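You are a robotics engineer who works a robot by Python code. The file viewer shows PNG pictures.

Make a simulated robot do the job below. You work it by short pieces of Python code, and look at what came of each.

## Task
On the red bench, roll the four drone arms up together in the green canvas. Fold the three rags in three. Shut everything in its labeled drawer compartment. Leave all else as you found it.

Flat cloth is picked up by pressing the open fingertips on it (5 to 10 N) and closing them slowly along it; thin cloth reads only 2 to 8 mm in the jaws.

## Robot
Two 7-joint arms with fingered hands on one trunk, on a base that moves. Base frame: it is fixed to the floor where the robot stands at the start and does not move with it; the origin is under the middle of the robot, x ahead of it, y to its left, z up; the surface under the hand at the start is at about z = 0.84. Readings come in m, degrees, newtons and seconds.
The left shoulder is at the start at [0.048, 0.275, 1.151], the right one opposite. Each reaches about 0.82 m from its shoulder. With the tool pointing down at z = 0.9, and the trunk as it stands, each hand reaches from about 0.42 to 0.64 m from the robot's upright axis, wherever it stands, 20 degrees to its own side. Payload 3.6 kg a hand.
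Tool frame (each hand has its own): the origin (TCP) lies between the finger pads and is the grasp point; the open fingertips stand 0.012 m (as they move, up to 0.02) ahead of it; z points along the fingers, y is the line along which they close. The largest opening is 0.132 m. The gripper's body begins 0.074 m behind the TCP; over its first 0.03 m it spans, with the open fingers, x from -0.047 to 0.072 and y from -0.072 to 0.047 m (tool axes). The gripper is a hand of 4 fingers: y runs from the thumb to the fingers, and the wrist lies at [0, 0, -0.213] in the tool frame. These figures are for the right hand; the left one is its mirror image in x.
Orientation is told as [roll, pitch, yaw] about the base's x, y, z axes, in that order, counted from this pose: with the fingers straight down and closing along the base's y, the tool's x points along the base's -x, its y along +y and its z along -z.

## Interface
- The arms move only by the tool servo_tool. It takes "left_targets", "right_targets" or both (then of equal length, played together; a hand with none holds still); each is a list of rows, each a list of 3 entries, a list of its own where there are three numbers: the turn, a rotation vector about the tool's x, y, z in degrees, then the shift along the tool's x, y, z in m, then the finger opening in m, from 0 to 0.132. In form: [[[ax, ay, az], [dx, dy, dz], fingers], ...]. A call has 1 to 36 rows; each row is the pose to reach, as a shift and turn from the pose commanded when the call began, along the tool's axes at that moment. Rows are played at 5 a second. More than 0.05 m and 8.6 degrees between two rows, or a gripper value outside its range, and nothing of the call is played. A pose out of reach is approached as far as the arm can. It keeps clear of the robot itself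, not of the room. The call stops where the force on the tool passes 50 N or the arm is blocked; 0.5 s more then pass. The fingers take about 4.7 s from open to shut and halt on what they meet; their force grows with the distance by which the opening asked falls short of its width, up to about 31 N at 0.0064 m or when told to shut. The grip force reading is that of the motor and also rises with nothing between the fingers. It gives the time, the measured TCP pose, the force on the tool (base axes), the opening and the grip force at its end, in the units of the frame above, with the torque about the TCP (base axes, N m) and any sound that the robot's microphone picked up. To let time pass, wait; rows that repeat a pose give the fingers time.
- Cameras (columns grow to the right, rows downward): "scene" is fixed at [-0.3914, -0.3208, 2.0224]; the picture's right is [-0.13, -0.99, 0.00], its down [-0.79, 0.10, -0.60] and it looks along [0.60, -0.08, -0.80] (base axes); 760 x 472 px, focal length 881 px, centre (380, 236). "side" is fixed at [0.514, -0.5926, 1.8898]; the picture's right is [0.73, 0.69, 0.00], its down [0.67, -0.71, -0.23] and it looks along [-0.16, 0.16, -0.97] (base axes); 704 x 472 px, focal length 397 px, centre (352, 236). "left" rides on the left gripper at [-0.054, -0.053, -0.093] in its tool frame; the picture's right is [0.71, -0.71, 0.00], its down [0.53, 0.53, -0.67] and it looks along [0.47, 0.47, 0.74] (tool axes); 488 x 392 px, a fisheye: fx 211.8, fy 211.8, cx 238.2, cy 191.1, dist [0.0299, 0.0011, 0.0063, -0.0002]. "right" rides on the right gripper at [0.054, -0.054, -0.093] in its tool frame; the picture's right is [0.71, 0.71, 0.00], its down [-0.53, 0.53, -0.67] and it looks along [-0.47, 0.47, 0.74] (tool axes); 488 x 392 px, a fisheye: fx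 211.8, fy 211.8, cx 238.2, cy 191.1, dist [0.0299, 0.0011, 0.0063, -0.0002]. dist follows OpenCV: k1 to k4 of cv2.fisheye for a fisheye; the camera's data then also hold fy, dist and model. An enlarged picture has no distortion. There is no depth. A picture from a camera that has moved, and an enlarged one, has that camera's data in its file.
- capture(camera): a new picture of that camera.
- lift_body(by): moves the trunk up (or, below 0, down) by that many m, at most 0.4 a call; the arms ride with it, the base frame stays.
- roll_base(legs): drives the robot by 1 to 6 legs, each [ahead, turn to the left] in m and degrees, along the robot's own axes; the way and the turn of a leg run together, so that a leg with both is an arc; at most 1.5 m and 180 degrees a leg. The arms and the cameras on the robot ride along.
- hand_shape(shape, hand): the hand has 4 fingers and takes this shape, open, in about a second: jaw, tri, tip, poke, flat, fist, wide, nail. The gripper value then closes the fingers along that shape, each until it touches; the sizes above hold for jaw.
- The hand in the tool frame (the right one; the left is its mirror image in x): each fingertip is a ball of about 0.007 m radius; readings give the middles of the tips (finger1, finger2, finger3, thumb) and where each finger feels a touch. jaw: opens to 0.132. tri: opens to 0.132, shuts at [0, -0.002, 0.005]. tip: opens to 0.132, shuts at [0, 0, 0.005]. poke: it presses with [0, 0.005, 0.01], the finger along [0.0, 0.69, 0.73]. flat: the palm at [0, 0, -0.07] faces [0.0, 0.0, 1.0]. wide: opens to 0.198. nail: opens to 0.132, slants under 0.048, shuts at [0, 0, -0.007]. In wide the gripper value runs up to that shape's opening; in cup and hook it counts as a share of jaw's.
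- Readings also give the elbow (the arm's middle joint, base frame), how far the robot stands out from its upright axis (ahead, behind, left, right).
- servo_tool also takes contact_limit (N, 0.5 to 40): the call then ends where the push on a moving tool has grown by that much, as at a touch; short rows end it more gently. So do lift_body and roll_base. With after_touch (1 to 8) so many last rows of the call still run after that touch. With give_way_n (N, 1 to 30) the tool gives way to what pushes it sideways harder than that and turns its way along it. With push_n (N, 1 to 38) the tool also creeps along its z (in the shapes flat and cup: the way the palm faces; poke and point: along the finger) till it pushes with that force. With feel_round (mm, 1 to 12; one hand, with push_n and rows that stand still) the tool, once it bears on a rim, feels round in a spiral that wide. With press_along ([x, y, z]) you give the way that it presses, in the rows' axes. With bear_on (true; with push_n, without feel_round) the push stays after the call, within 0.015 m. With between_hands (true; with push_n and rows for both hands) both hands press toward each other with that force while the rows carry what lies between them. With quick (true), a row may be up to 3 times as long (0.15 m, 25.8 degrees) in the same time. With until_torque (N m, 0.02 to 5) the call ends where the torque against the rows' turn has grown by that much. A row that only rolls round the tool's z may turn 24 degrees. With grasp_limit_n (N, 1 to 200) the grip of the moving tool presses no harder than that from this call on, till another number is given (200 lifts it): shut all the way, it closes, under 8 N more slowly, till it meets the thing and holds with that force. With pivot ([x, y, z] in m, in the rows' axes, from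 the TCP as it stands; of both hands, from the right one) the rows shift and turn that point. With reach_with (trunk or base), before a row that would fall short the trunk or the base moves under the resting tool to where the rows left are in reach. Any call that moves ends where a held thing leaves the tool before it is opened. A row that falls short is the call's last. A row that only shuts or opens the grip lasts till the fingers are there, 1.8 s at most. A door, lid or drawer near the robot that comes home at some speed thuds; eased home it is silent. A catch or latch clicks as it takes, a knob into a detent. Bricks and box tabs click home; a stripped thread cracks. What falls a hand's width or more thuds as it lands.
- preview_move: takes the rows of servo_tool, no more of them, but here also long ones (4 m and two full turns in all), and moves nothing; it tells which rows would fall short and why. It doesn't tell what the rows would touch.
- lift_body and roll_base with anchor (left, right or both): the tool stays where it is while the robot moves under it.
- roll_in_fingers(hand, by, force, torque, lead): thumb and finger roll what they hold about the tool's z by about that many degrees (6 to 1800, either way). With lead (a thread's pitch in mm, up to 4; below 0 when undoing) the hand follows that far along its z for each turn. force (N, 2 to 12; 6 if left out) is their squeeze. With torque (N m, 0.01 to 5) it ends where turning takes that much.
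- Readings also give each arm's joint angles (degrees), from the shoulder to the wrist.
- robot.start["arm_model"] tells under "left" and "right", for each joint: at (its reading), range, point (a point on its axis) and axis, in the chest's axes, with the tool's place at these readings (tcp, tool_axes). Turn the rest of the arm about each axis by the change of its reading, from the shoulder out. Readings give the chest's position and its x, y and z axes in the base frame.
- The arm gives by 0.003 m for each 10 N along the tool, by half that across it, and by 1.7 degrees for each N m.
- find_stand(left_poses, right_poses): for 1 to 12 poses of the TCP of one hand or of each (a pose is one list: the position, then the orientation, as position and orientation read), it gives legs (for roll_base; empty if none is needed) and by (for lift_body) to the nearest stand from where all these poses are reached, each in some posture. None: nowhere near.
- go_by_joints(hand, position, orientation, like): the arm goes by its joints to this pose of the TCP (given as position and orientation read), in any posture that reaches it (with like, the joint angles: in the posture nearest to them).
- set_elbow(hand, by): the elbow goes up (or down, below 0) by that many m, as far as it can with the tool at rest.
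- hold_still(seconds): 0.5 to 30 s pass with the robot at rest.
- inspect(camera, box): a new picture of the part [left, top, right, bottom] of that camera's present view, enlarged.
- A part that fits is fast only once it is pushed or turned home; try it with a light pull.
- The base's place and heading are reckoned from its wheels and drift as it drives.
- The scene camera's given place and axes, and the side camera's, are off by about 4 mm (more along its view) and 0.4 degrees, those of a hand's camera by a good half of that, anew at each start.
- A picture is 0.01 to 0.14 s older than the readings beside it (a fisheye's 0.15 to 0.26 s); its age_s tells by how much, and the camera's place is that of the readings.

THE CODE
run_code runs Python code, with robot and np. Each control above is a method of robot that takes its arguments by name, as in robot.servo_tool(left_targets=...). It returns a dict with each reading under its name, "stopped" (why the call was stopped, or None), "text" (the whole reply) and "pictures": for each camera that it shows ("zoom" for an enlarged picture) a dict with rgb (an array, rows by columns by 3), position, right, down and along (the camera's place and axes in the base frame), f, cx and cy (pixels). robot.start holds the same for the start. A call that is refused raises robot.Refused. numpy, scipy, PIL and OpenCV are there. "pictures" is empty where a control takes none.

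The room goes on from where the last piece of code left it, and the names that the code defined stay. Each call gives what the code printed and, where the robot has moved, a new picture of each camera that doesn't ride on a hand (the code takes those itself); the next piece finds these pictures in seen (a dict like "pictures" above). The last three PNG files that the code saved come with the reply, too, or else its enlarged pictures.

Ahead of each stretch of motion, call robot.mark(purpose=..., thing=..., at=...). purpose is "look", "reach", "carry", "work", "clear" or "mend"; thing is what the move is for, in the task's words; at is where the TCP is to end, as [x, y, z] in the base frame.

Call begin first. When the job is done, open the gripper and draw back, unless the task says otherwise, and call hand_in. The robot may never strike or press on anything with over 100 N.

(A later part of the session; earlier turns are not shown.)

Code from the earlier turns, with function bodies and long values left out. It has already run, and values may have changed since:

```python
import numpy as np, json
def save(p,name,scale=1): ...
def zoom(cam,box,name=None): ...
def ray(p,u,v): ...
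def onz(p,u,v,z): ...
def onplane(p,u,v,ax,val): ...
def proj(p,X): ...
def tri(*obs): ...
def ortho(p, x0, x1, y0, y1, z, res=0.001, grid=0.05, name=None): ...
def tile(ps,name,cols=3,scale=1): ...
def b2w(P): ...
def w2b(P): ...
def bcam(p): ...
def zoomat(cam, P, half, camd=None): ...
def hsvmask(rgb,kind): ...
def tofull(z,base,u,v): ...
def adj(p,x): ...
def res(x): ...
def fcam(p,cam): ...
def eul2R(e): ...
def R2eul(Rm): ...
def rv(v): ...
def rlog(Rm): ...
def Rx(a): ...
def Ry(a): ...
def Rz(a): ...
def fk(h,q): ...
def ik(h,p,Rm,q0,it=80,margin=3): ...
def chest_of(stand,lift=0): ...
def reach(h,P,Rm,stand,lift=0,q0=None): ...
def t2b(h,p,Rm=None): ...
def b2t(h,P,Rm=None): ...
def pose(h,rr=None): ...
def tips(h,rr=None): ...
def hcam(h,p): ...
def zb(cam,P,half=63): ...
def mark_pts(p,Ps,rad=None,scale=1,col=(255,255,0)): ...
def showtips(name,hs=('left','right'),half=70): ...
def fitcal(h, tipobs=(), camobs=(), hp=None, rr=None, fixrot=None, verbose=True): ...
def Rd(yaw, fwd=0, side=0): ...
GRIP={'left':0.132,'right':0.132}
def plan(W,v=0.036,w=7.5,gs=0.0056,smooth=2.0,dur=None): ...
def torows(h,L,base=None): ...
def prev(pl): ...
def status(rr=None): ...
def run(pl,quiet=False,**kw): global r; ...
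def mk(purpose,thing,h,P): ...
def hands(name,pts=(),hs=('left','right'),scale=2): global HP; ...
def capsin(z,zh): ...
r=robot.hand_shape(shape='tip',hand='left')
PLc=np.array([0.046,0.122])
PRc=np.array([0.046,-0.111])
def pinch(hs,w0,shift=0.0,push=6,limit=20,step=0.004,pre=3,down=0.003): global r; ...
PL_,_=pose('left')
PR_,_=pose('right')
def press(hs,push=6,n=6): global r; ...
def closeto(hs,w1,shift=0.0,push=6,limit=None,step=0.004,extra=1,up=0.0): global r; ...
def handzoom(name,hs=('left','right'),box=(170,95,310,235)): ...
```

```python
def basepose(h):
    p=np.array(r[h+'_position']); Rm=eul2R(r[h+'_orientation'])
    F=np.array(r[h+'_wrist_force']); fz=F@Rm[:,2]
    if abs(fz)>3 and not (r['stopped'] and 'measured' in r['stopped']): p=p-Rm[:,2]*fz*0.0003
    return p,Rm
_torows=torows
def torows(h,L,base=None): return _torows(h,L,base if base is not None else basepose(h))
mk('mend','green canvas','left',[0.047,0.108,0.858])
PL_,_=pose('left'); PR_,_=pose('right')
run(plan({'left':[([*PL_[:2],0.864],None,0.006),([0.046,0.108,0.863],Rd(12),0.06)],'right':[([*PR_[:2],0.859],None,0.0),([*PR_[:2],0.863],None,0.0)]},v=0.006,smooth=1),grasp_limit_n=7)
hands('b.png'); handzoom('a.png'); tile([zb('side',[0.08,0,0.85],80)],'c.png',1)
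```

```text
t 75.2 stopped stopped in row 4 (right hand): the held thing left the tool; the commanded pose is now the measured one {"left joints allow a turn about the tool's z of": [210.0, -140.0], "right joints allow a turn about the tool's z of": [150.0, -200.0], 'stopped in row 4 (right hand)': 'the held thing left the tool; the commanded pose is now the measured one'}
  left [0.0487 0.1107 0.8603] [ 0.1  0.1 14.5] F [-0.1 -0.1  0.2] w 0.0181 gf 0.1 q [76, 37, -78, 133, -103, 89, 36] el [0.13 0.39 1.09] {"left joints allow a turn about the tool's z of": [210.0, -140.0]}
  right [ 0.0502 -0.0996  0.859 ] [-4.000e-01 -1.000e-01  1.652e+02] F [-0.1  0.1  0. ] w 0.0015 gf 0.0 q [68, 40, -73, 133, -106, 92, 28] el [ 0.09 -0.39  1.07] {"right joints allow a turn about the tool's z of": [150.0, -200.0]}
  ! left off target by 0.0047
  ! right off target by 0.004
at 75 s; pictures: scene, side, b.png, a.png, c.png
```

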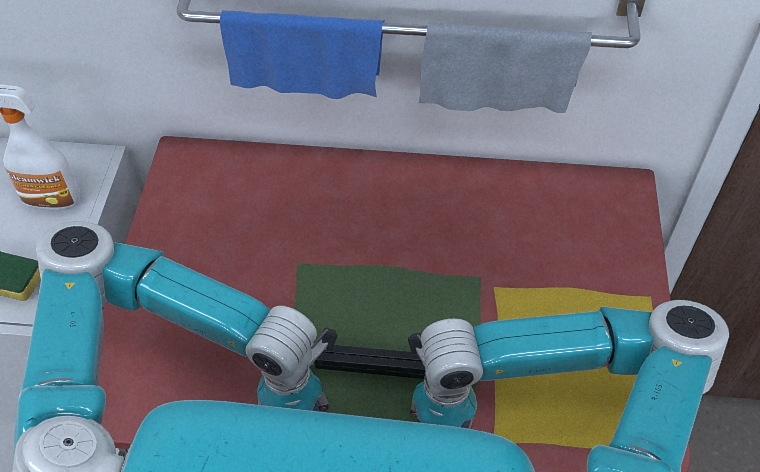

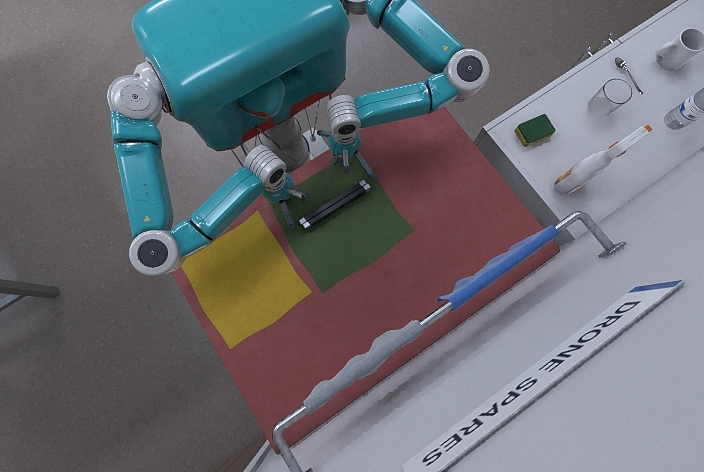

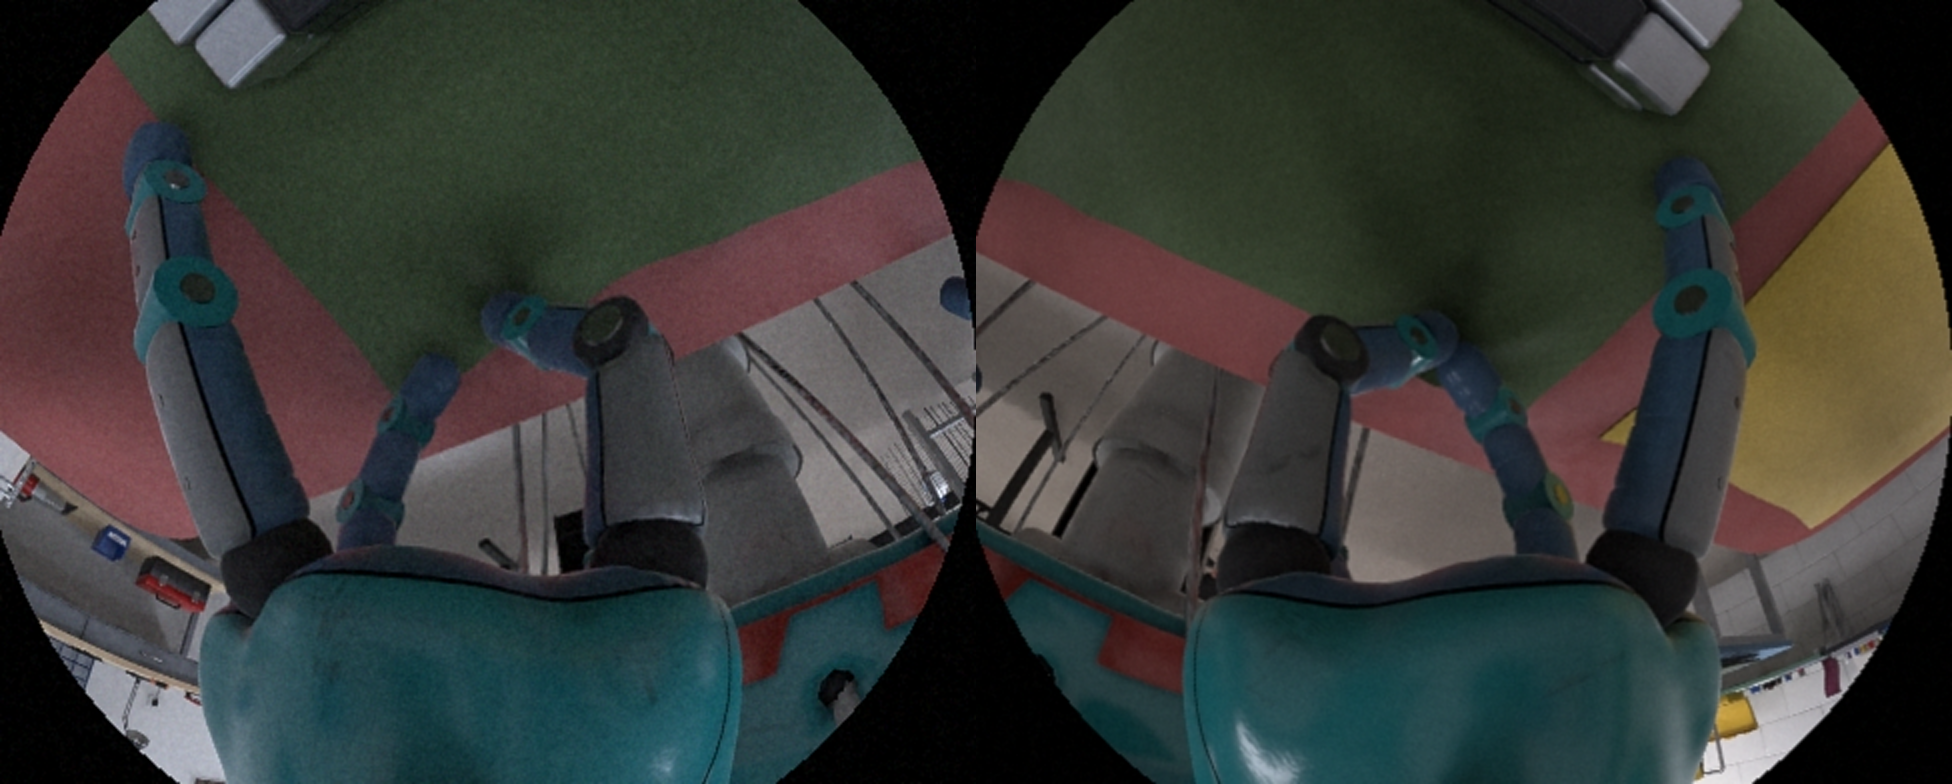

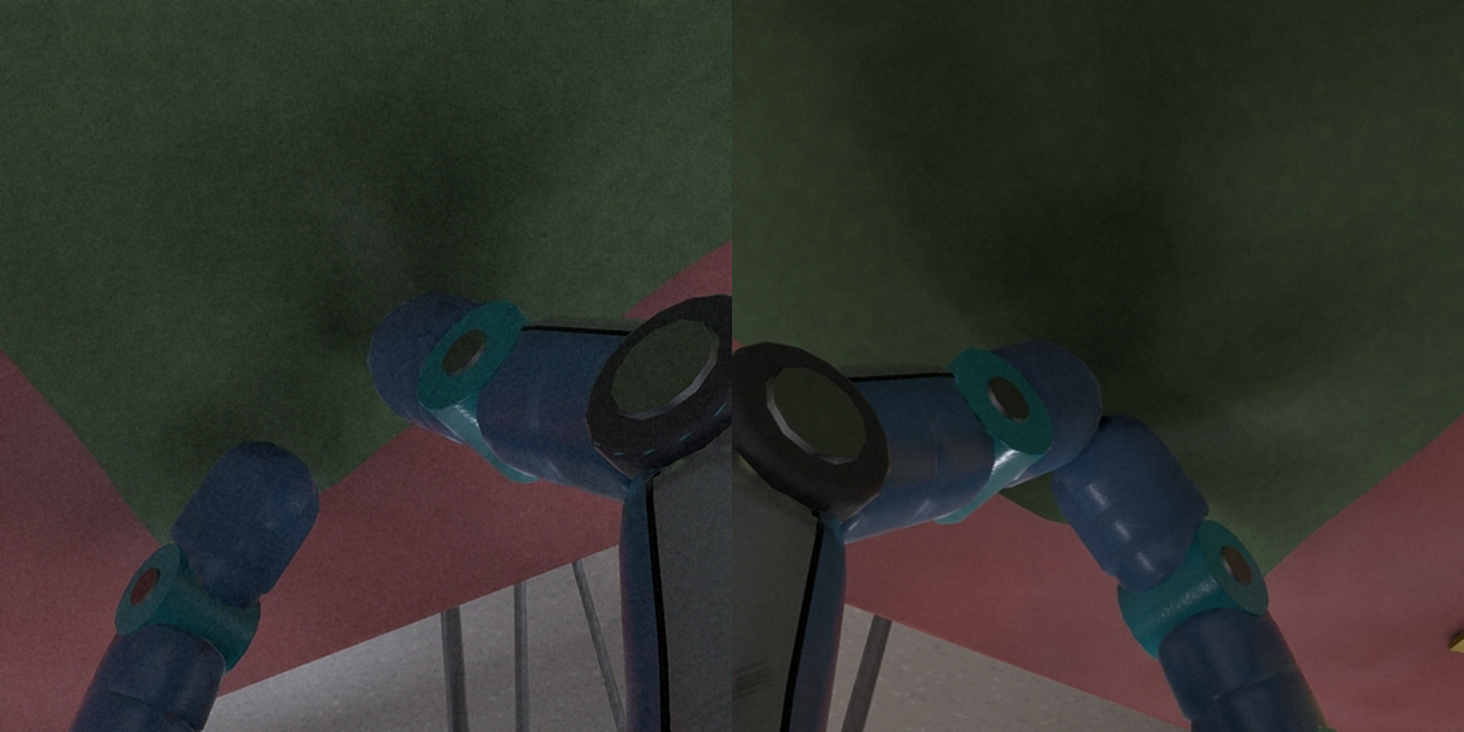

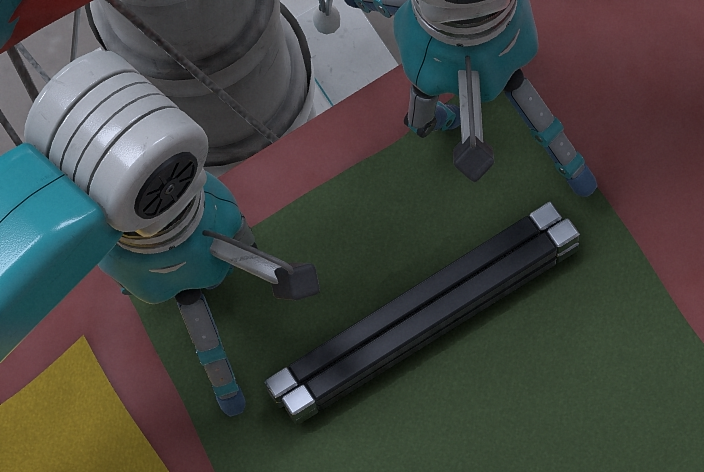

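```python
GRIP.update(left=0.018,right=0.0)
PLc=np.array([0.047,0.108]); PRc=np.array([0.047,-0.095])
mk('mend','green canvas','right',[*PRc,0.856])
run(plan({'left':[([*PLc,0.862],Rd(14),0.062),([*PLc,0.8575],None,0.062)],'right':[([0.05,-0.099,0.862],Rd(163),0.062),([0.049,-0.099,0.8575],None,0.062)]},v=0.006,smooth=1),grasp_limit_n=6,quiet=True)
press(('left','right'),7,5)
hands('b.png')
```

```text
t 79.8 stopped None {"left joints allow a turn about the tool's z of": [210.0, -140.0], "right joints allow a turn about the tool's z of": [150.0, -210.0]}
  left [0.0468 0.1079 0.8549] [ 0.  0. 14.] F [0.7 0.8 8.1] w 0.0614 gf 0.0 q [75, 36, -79, 132, -104, 89, 36] el [0.13 0.39 1.08] {'left_mean force': [0.43, 0.16, 5.39], "left joints allow a turn about the tool's z of": [210.0, -140.0]}
  right [ 0.0489 -0.0988  0.8559] [  0.3   0.  163.2] F [ 1.  -0.3  8.8] w 0.0625 gf 0.0 q [68, 40, -74, 133, -107, 93, 30] el [ 0.09 -0.38  1.06] {'right_mean force': [0.52, -0.48, 5.97], "right joints allow a turn about the tool's z of": [150.0, -210.0]}
[[-0.0961, 0.0, -0.0095], [-0.0004, 0.0377, 0.0047], [0.0963, 0.0001, -0.0089], [0.0004, -0.0379, 0.0058]] [[0.0959, 0.0004, -0.0094], [0.0003, 0.0388, 0.0051], [-0.0967, -0.0002, -0.0099], [0.0, -0.0377, 0.0056]]
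at 80 s; pictures: scene, side, b.png
```

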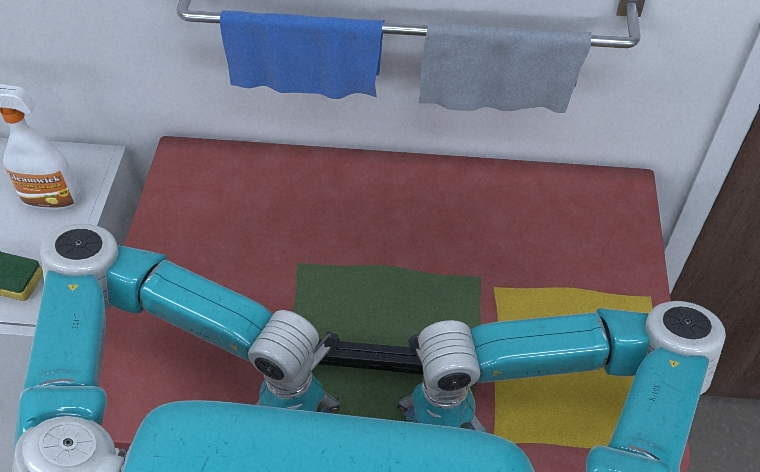

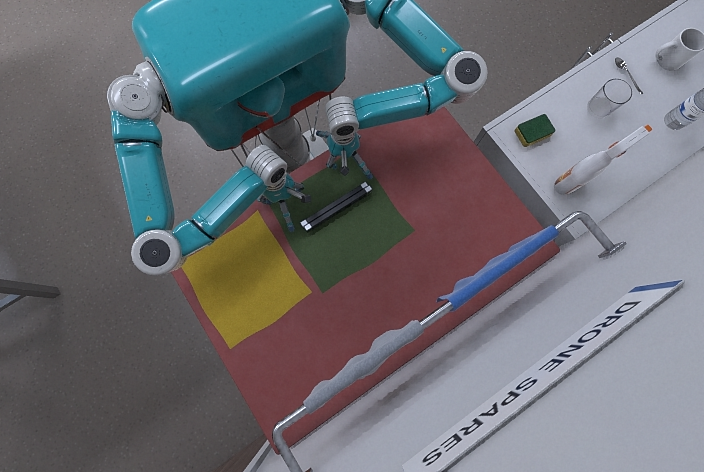

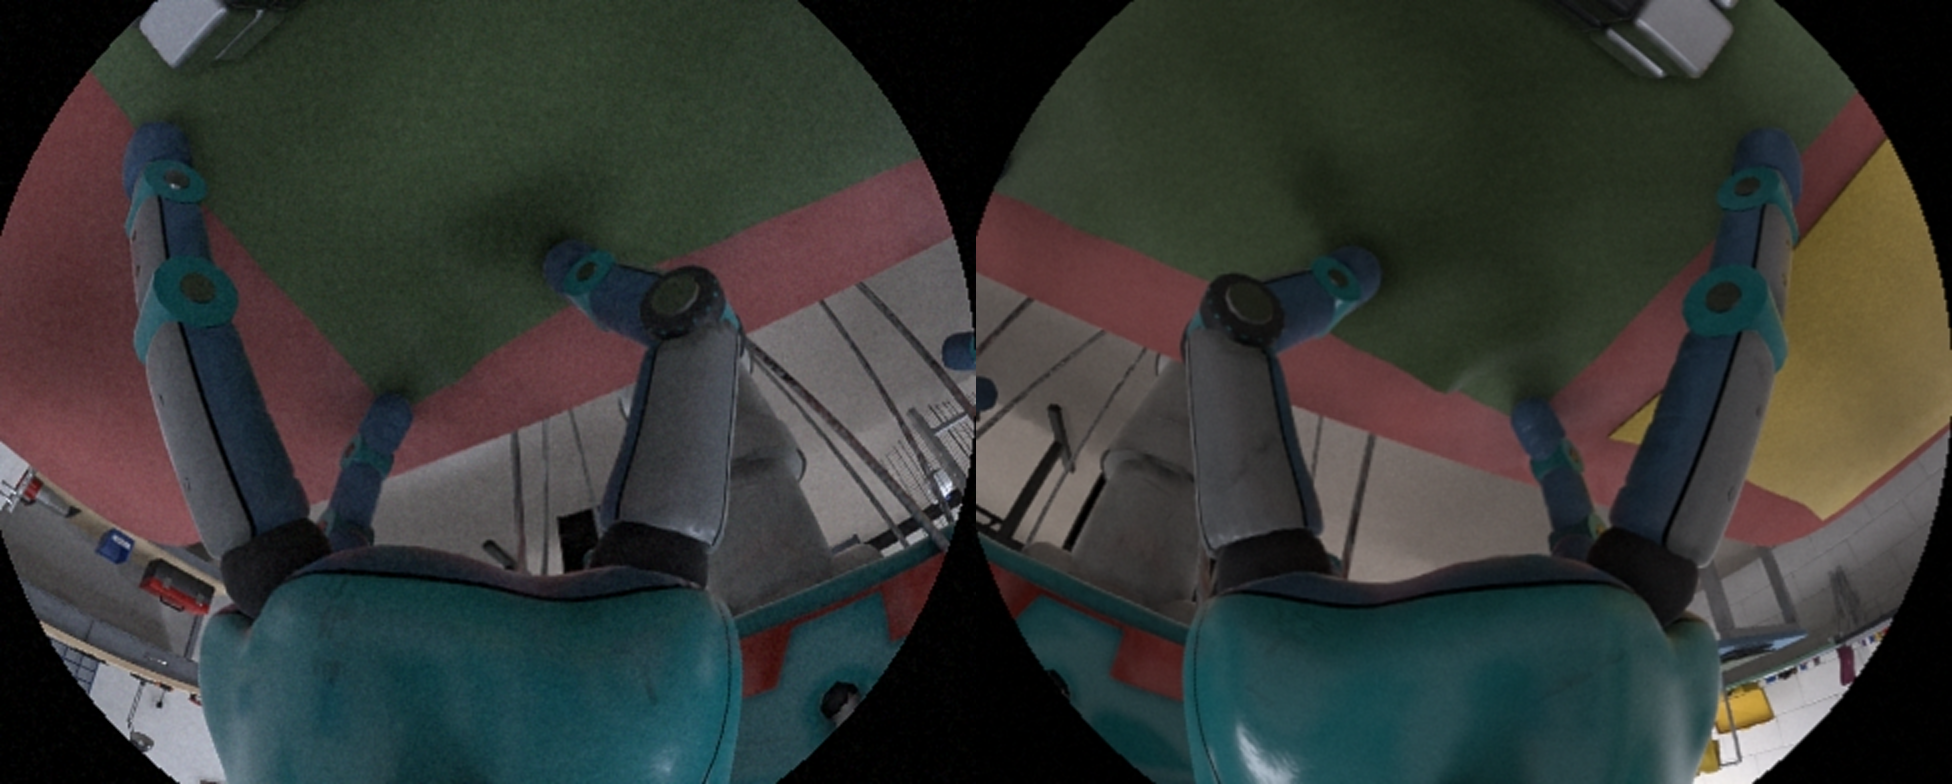

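```python
mk('work','green canvas','right',[0.053,-0.08,0.856])
closeto(('left','right'),0.0,-0.018,extra=3,step=0.005,push=6)
hands('b.png'); handzoom('a.png'); z1=zb('side',[0.08,0,0.85],80); tile([z1],'c.png',1); print(capsin(z1,0.871))
```

```text
t 83.5 stopped None {"left joints allow a turn about the tool's z of": [210.0, -140.0], "right joints allow a turn about the tool's z of": [150.0, -210.0]}
  left [0.0513 0.0891 0.8515] [-0.3  0.  14.1] F [ 0.7 -3.3  8.1] w 0.0196 gf 6.2 q [76, 33, -79, 129, -105, 88, 36] el [0.13 0.37 1.08] {'left_mean force': [-0.75, -2.31, 6.12], "left joints allow a turn about the tool's z of": [210.0, -140.0]}
  right [ 0.0539 -0.0802  0.853 ] [-3.000e-01 -1.000e-01  1.632e+02] F [0.9 3.5 6.4] w 0.0207 gf 6.4 q [69, 36, -74, 130, -107, 93, 31] el [ 0.1  -0.37  1.06] {'right_mean force': [1.32, 2.51, 5.64], "right joints allow a turn about the tool's z of": [150.0, -210.0]}
[[-0.0771, 0.0005, 0.0027], [-0.0007, 0.0075, 0.0011], [0.0752, 0.0003, 0.005], [0.0, -0.011, 0.0021]] [[0.0858, -0.0001, -0.0005], [-0.0004, 0.0079, 0.0011], [-0.0755, 0.0005, 0.0043], [0.0, -0.0131, 0.0012]]
[[-0.1289 -0.0573]
 [-0.1026 -0.0978]
 [-0.0729 -0.1328]
 [-0.0703 -0.1547]
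 [ 0.1541  0.1027]
 [ 0.1691  0.1055]
 [ 0.1548 -0.0902]
 [ 0.1696 -0.0872]]
at 84 s; pictures: scene, side, b.png, a.png, c.png
```

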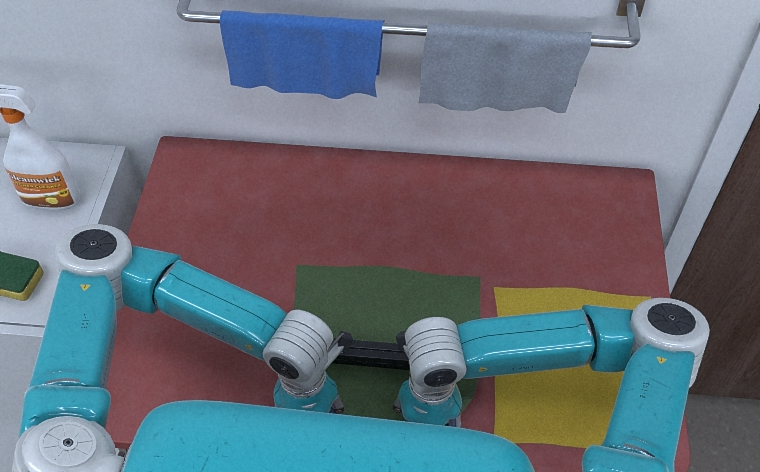

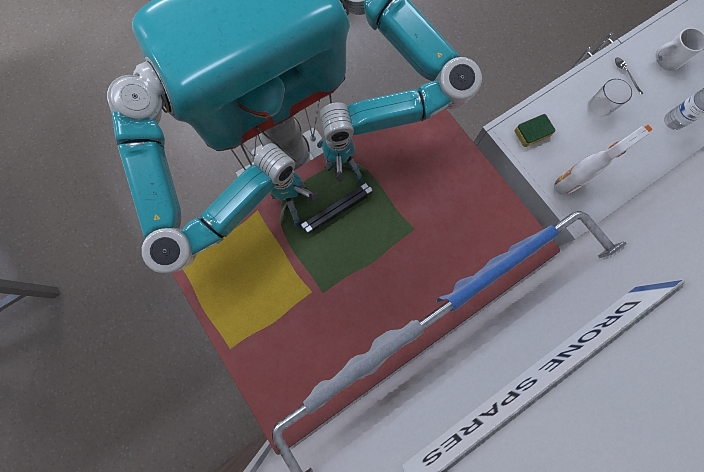

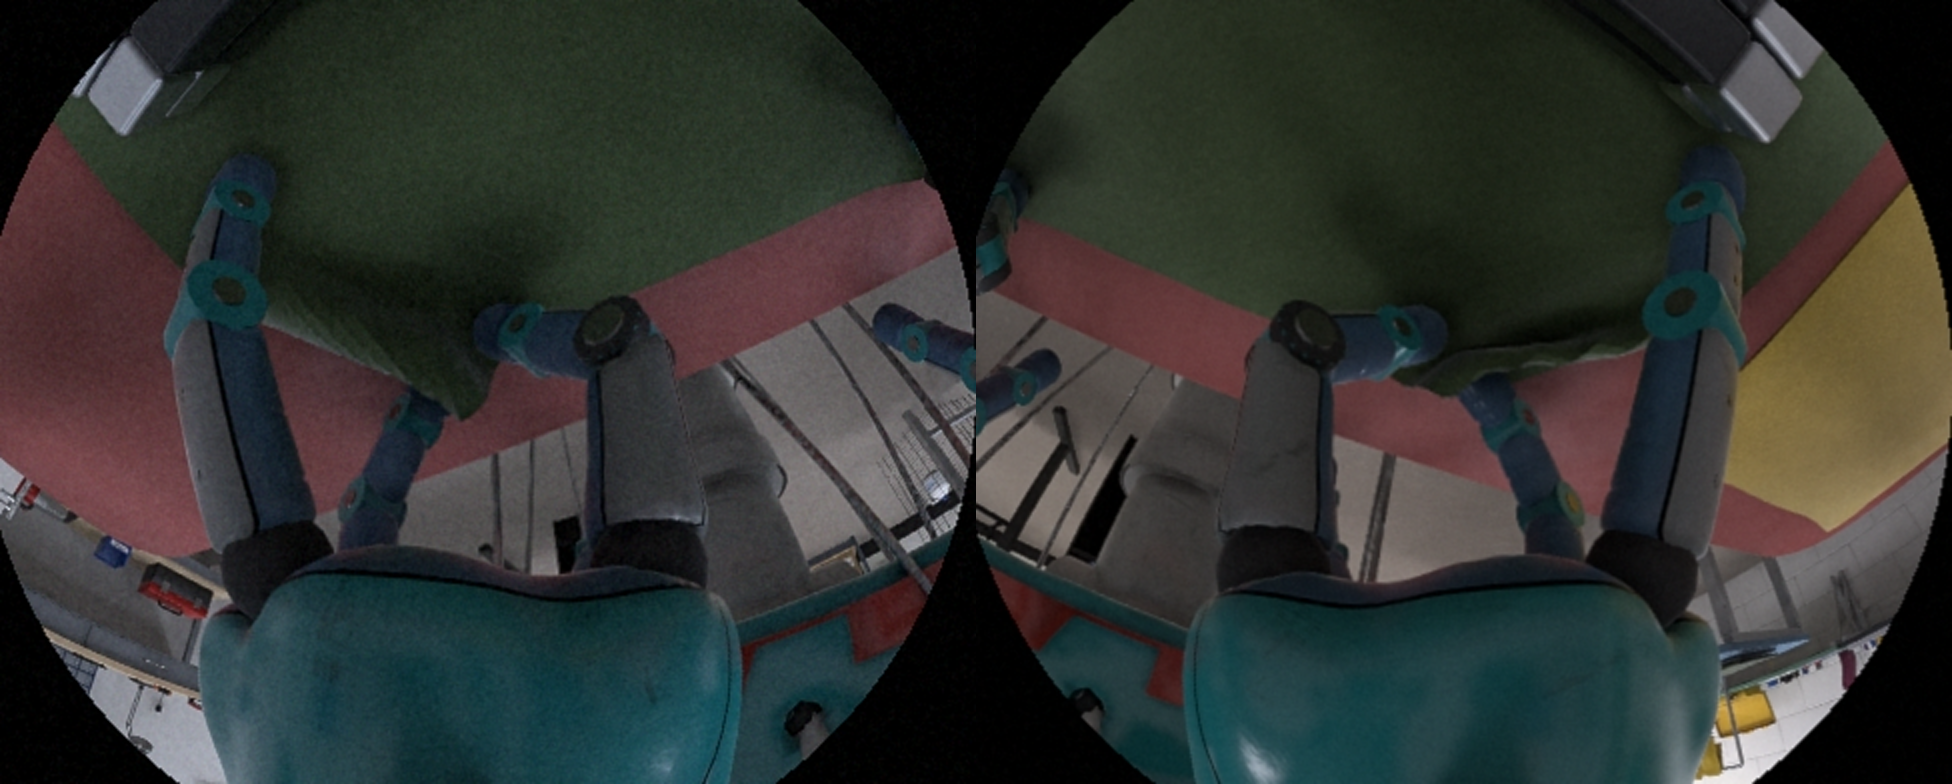

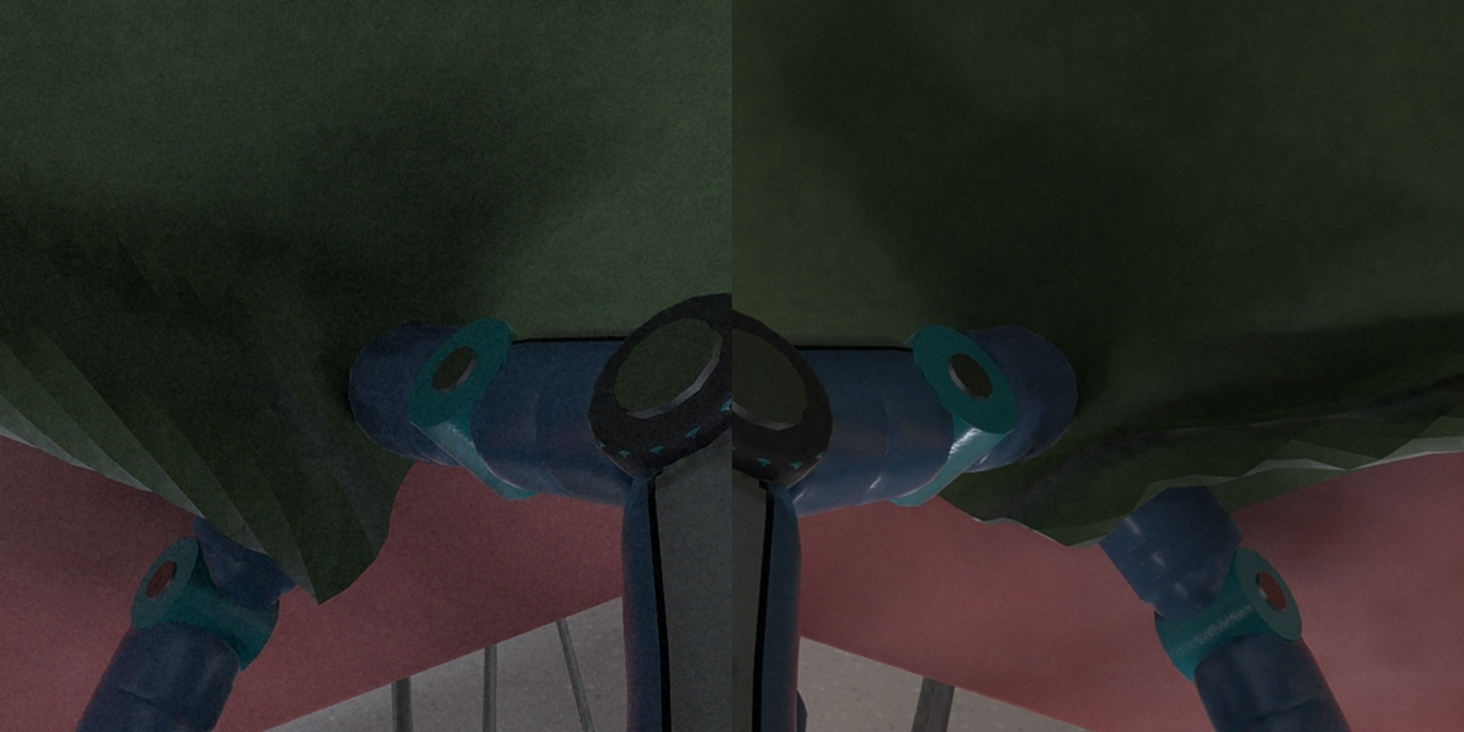

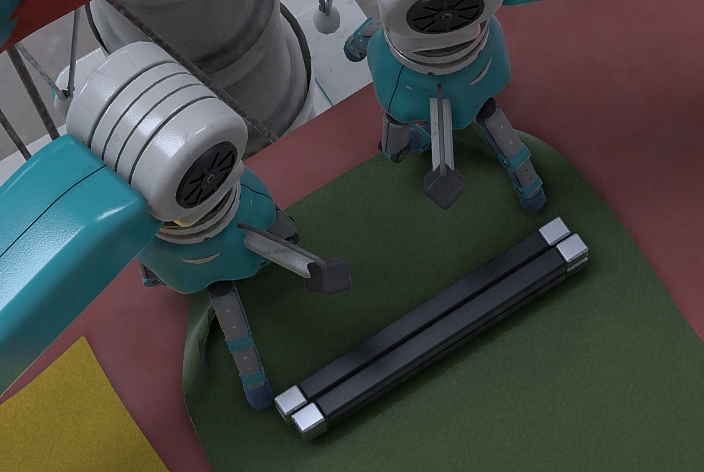

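```python
r=robot.servo_tool(left_targets=[[[0,0,0],[0,0,0],0.0]]*7,right_targets=[[[0,0,0],[0,0,0],0.0]]*7,push_n=2,grasp_limit_n=8); status(); print(r['left_fingertips'],r['right_fingertips'])
handzoom('a.png'); z1=zb('side',[0.08,0,0.85],80); tile([z1],'c.png',1); print(capsin(z1,0.871)[-4:])
```

```text
t 85.2 stopped None {"left joints allow a turn about the tool's z of": [210.0, -140.0], "right joints allow a turn about the tool's z of": [150.0, -210.0]}
  left [0.0513 0.0897 0.8531] [-0.1  0.1 14. ] F [ 0.4 -2.4  3.9] w 0.0115 gf 7.9 q [76, 33, -79, 129, -104, 89, 36] el [0.13 0.37 1.08] {'left_mean force': [-0.22, -2.47, 3.61], "left joints allow a turn about the tool's z of": [210.0, -140.0]}
  right [ 0.0539 -0.0814  0.8538] [ 0.000e+00 -1.000e-01  1.631e+02] F [0.6 1.8 2.9] w 0.0122 gf 7.9 q [69, 36, -74, 130, -107, 93, 31] el [ 0.1  -0.37  1.06] {'right_mean force': [0.98, 1.94, 3.1], "right joints allow a turn about the tool's z of": [150.0, -210.0]}
[[-0.0758, 0.0005, 0.0039], [0.0004, 0.0061, 0.0015], [0.0752, 0.0003, 0.005], [0.0002, -0.007, 0.0027]] [[0.0858, -0.0001, -0.0005], [-0.0006, 0.0045, 0.0007], [-0.0755, 0.0005, 0.0043], [-0.0002, -0.0084, 0.0031]]
[[ 0.1563  0.1025]
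 [ 0.1714  0.1054]
 [ 0.1568 -0.0904]
 [ 0.1716 -0.0874]]
at 85 s; pictures: scene, side, a.png, c.png
```

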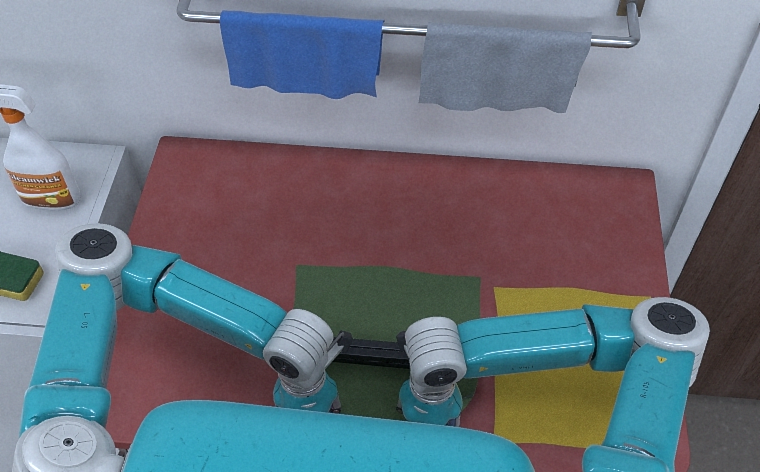

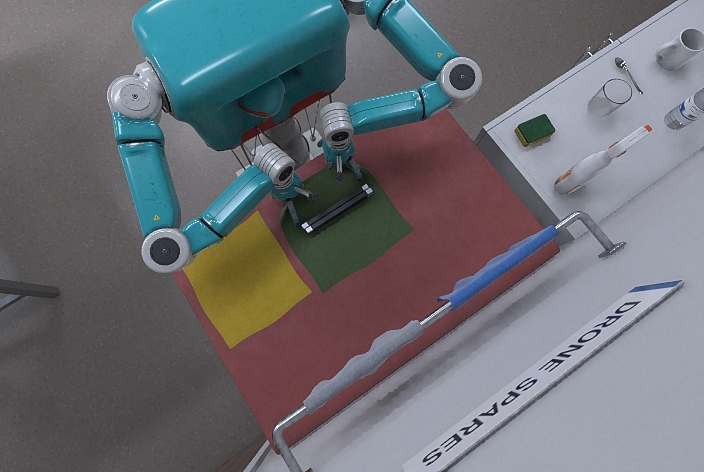

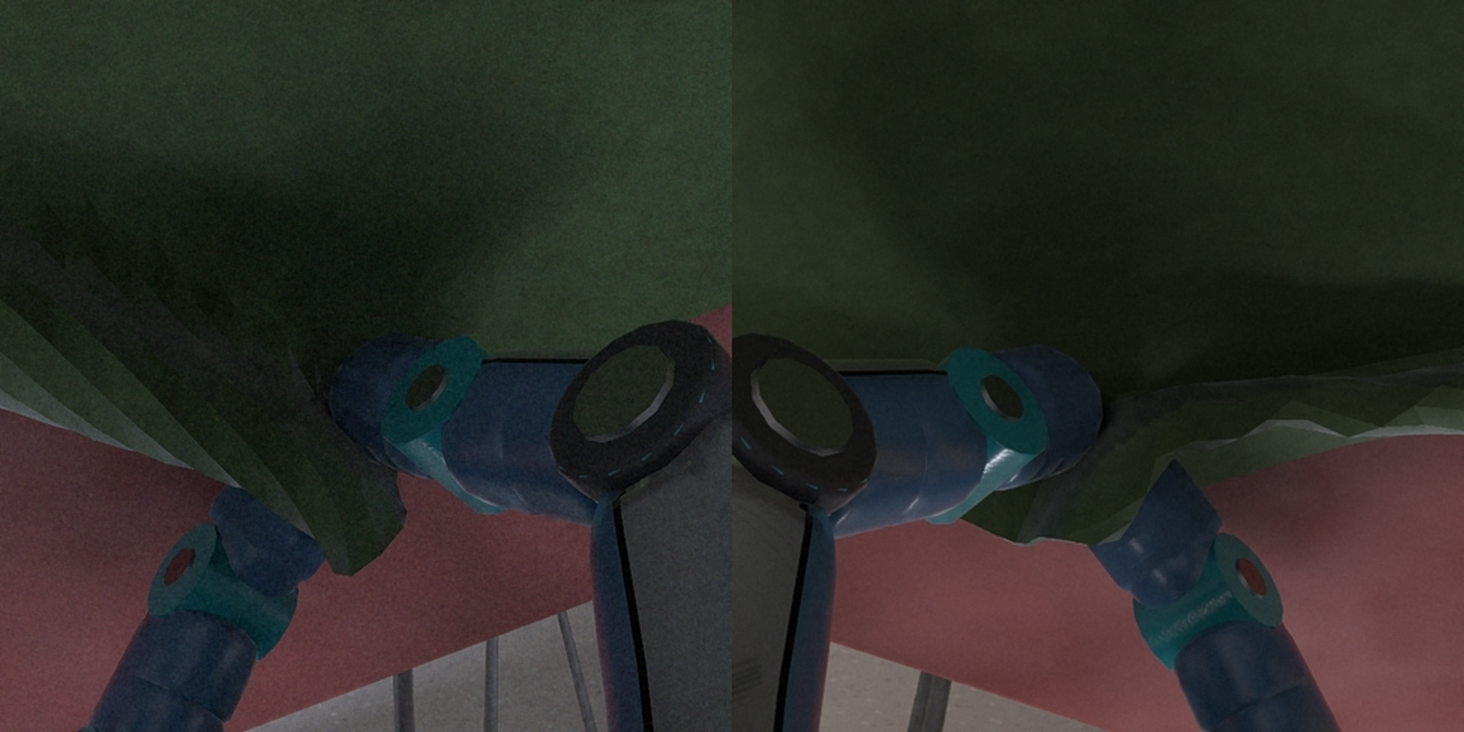

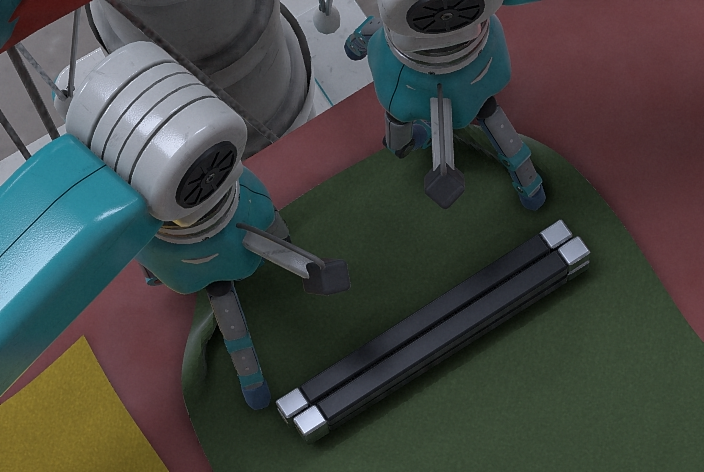

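```python
mk('work','green canvas','right',[0.205,-0.082,0.88])
def both(wl,yl,yr,Rl=None,Rr=None):
    return {'left':[([x,yl,z],Rl) for x,z in wl],'right':[([x,yr,z],Rr) for x,z in wl]}
run(plan(both([(0.054,0.868),(0.062,0.888),(0.09,0.915),(0.13,0.928),(0.165,0.922)],0.09,-0.081),v=[0.006,0.012,0.02,0.02,0.02],smooth=1.5))
hands('b.png'); z1=zb('side',[0.15,0,0.85],90); tile([z1,zb('scene',[0.16,0,0.87],150)],'c.png',2)
```

```text
t 88.9 stopped None {"left joints allow a turn about the tool's z of": [180.0, -160.0], "right joints allow a turn about the tool's z of": [160.0, -180.0]}
  left [0.1652 0.0904 0.9226] [-0.1 -0.1 14. ] F [ 0.4 -0.7  0.2] w 0.0096 gf 8.3 q [83, 38, -70, 110, -92, 91, 14] el [0.13 0.38 1.13] {"left joints allow a turn about the tool's z of": [180.0, -160.0]}
  right [ 0.1643 -0.0816  0.9211] [1.000e-01 2.000e-01 1.632e+02] F [-0.4  0.6  0. ] w 0.0118 gf 7.9 q [77, 38, -66, 111, -96, 95, 12] el [ 0.11 -0.36  1.11] {"right joints allow a turn about the tool's z of": [160.0, -180.0]}
at 89 s; pictures: scene, side, b.png, c.png
```

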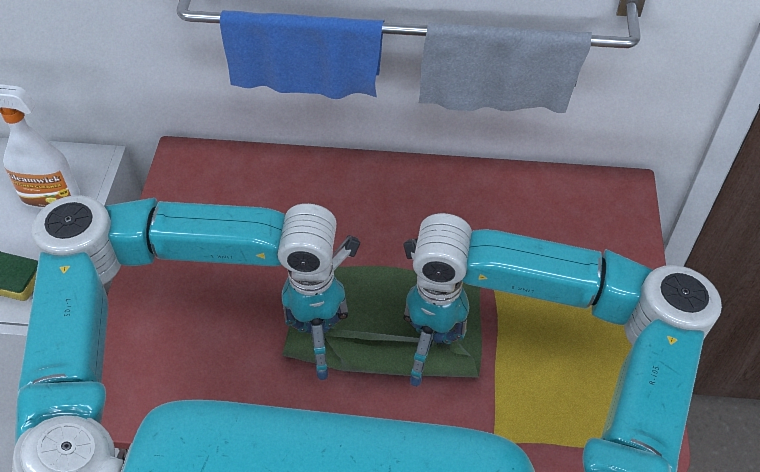

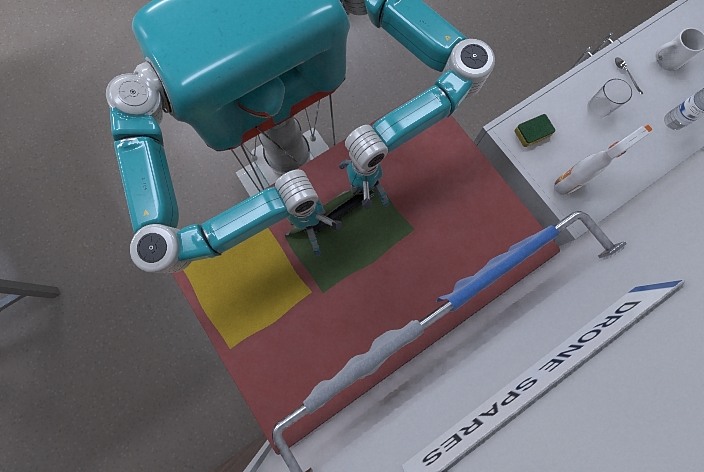

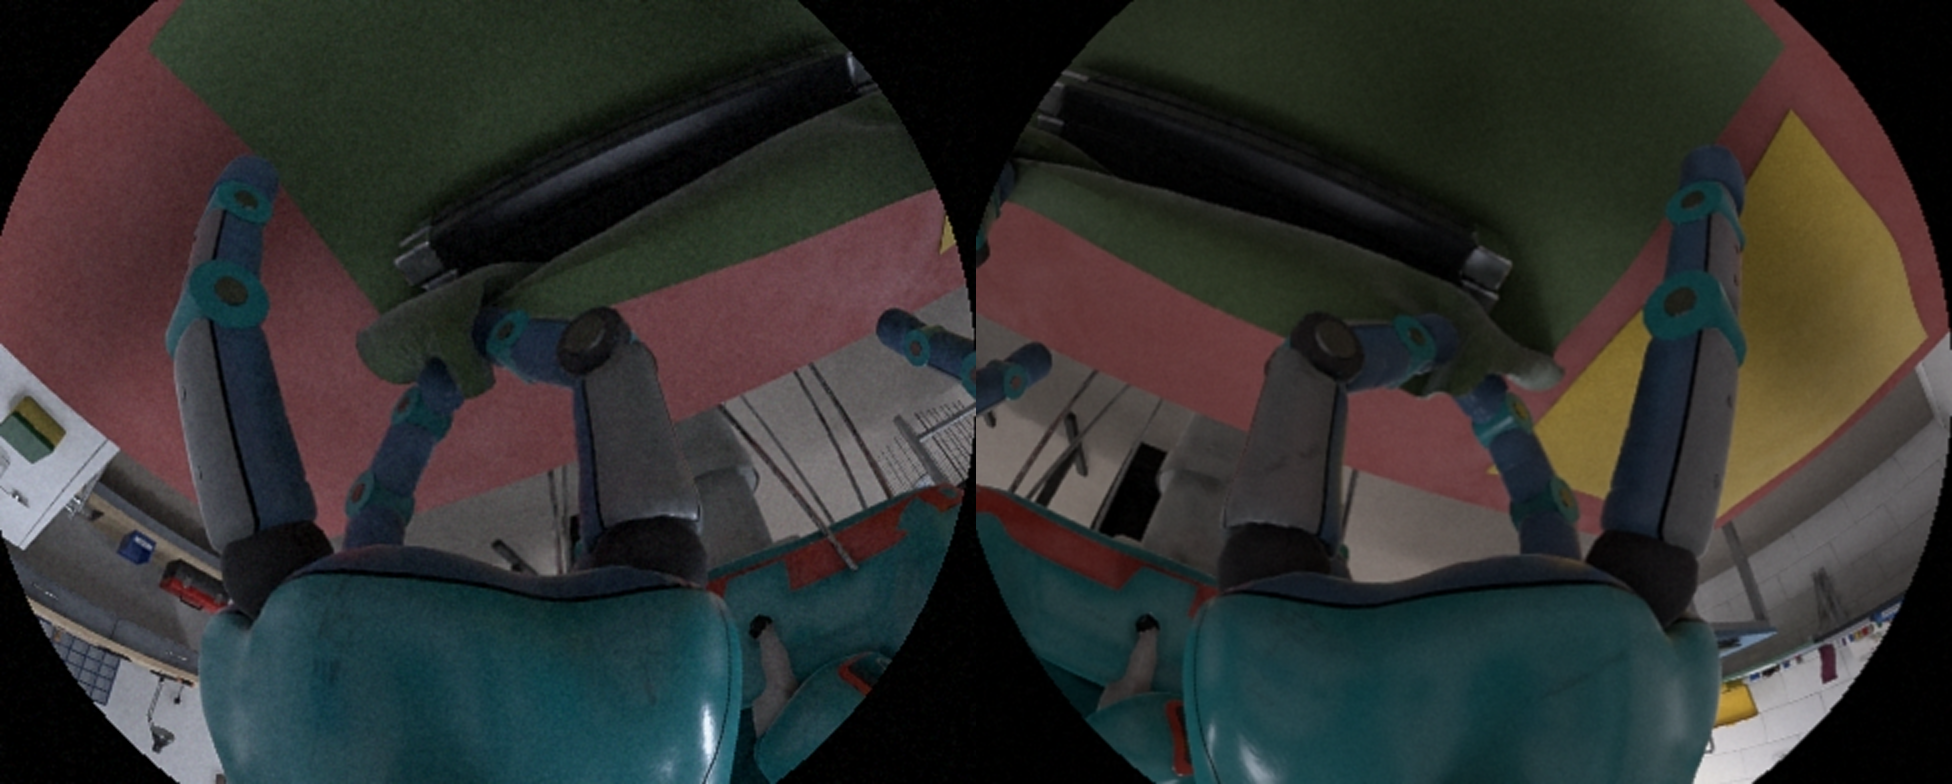

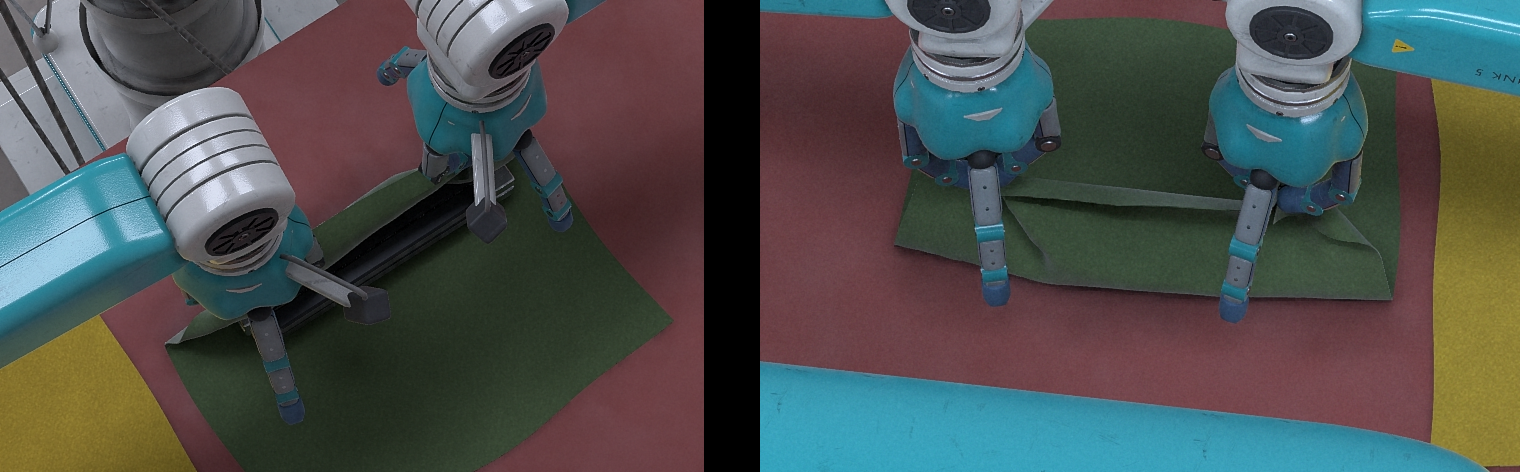

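```python
hl=hcam('left',HP['left']); hr=hcam('right',HP['right'])
a_=zoom('left',[150,60,290,200]); b_=zoom('right',[200,60,340,200]); c_=zb('side',[0.17,0,0.86],55)
tile([a_,b_,c_],'a.png',3)
for p,uv in ((hl,(415,262)),(hl,(857,70)),(hr,(511,268)),(hr,(75,105))): print(onz(p,uv[0]/2,uv[1]/2,0.868).round(3))
sc=fcam(seen['scene'],'scene'); print([onz(sc,u,v,0.85).round(3) for u,v in ((283,357),(350,372),(420,376),(478,377))],[onz(sc,u,v,0.843).round(3) for u,v in ((380,267),(480,277))])
```

```text
[0.182 0.108 0.868]
[ 0.179 -0.084  0.868]
[ 0.173 -0.093  0.868]
[0.171 0.101 0.868]
[array([0.149, 0.145, 0.85 ]), array([0.133, 0.041, 0.85 ]), array([ 0.137, -0.063,  0.85 ]), array([ 0.144, -0.15 ,  0.85 ])] [array([0.334, 0.016, 0.843]), array([ 0.33 , -0.148,  0.843])]
at 89 s; pictures: none, as the robot has not moved
```

View /workdir/runs/start0/a.png

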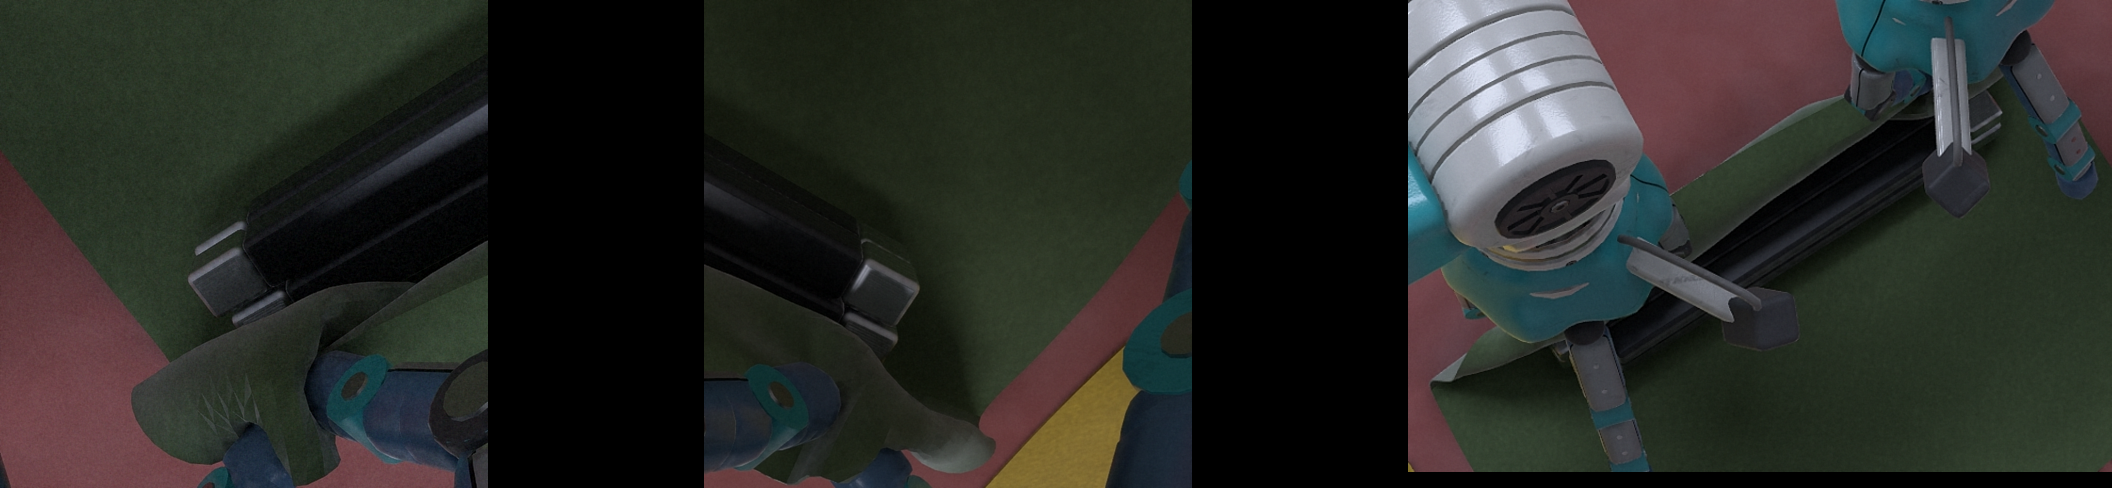

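```python
Rl=Rd(14,-10); Rr=Rd(163,-10)
run(plan(both([(0.195,0.905),(0.212,0.885),(0.214,0.873)],0.09,-0.081,Rl,Rr),v=[0.018,0.014,0.008],smooth=1.5))
hands('b.png'); tile([zb('side',[0.15,0,0.85],90),zb('scene',[0.16,0,0.87],150)],'c.png',2)
```

```text
t 90.8 stopped None {"left joints allow a turn about the tool's z of": [160.0, -170.0], "right joints allow a turn about the tool's z of": [180.0, -160.0]}
  left [0.2135 0.0903 0.8723] [ 2.5  9.7 14.2] F [ 0.2 -0.4  0.9] w 0.0096 gf 7.6 q [79, 32, -72, 88, -88, 91, -4] el [0.14 0.36 1.1 ] {"left joints allow a turn about the tool's z of": [160.0, -170.0]}
  right [ 0.2144 -0.0805  0.8729] [  2.9  -9.5 162.8] F [0.2 0.2 0.3] w 0.0118 gf 7.7 q [75, 32, -68, 88, -92, 94, -5] el [ 0.11 -0.34  1.09] {"right joints allow a turn about the tool's z of": [180.0, -160.0]}
at 91 s; pictures: scene, side, b.png, c.png
```

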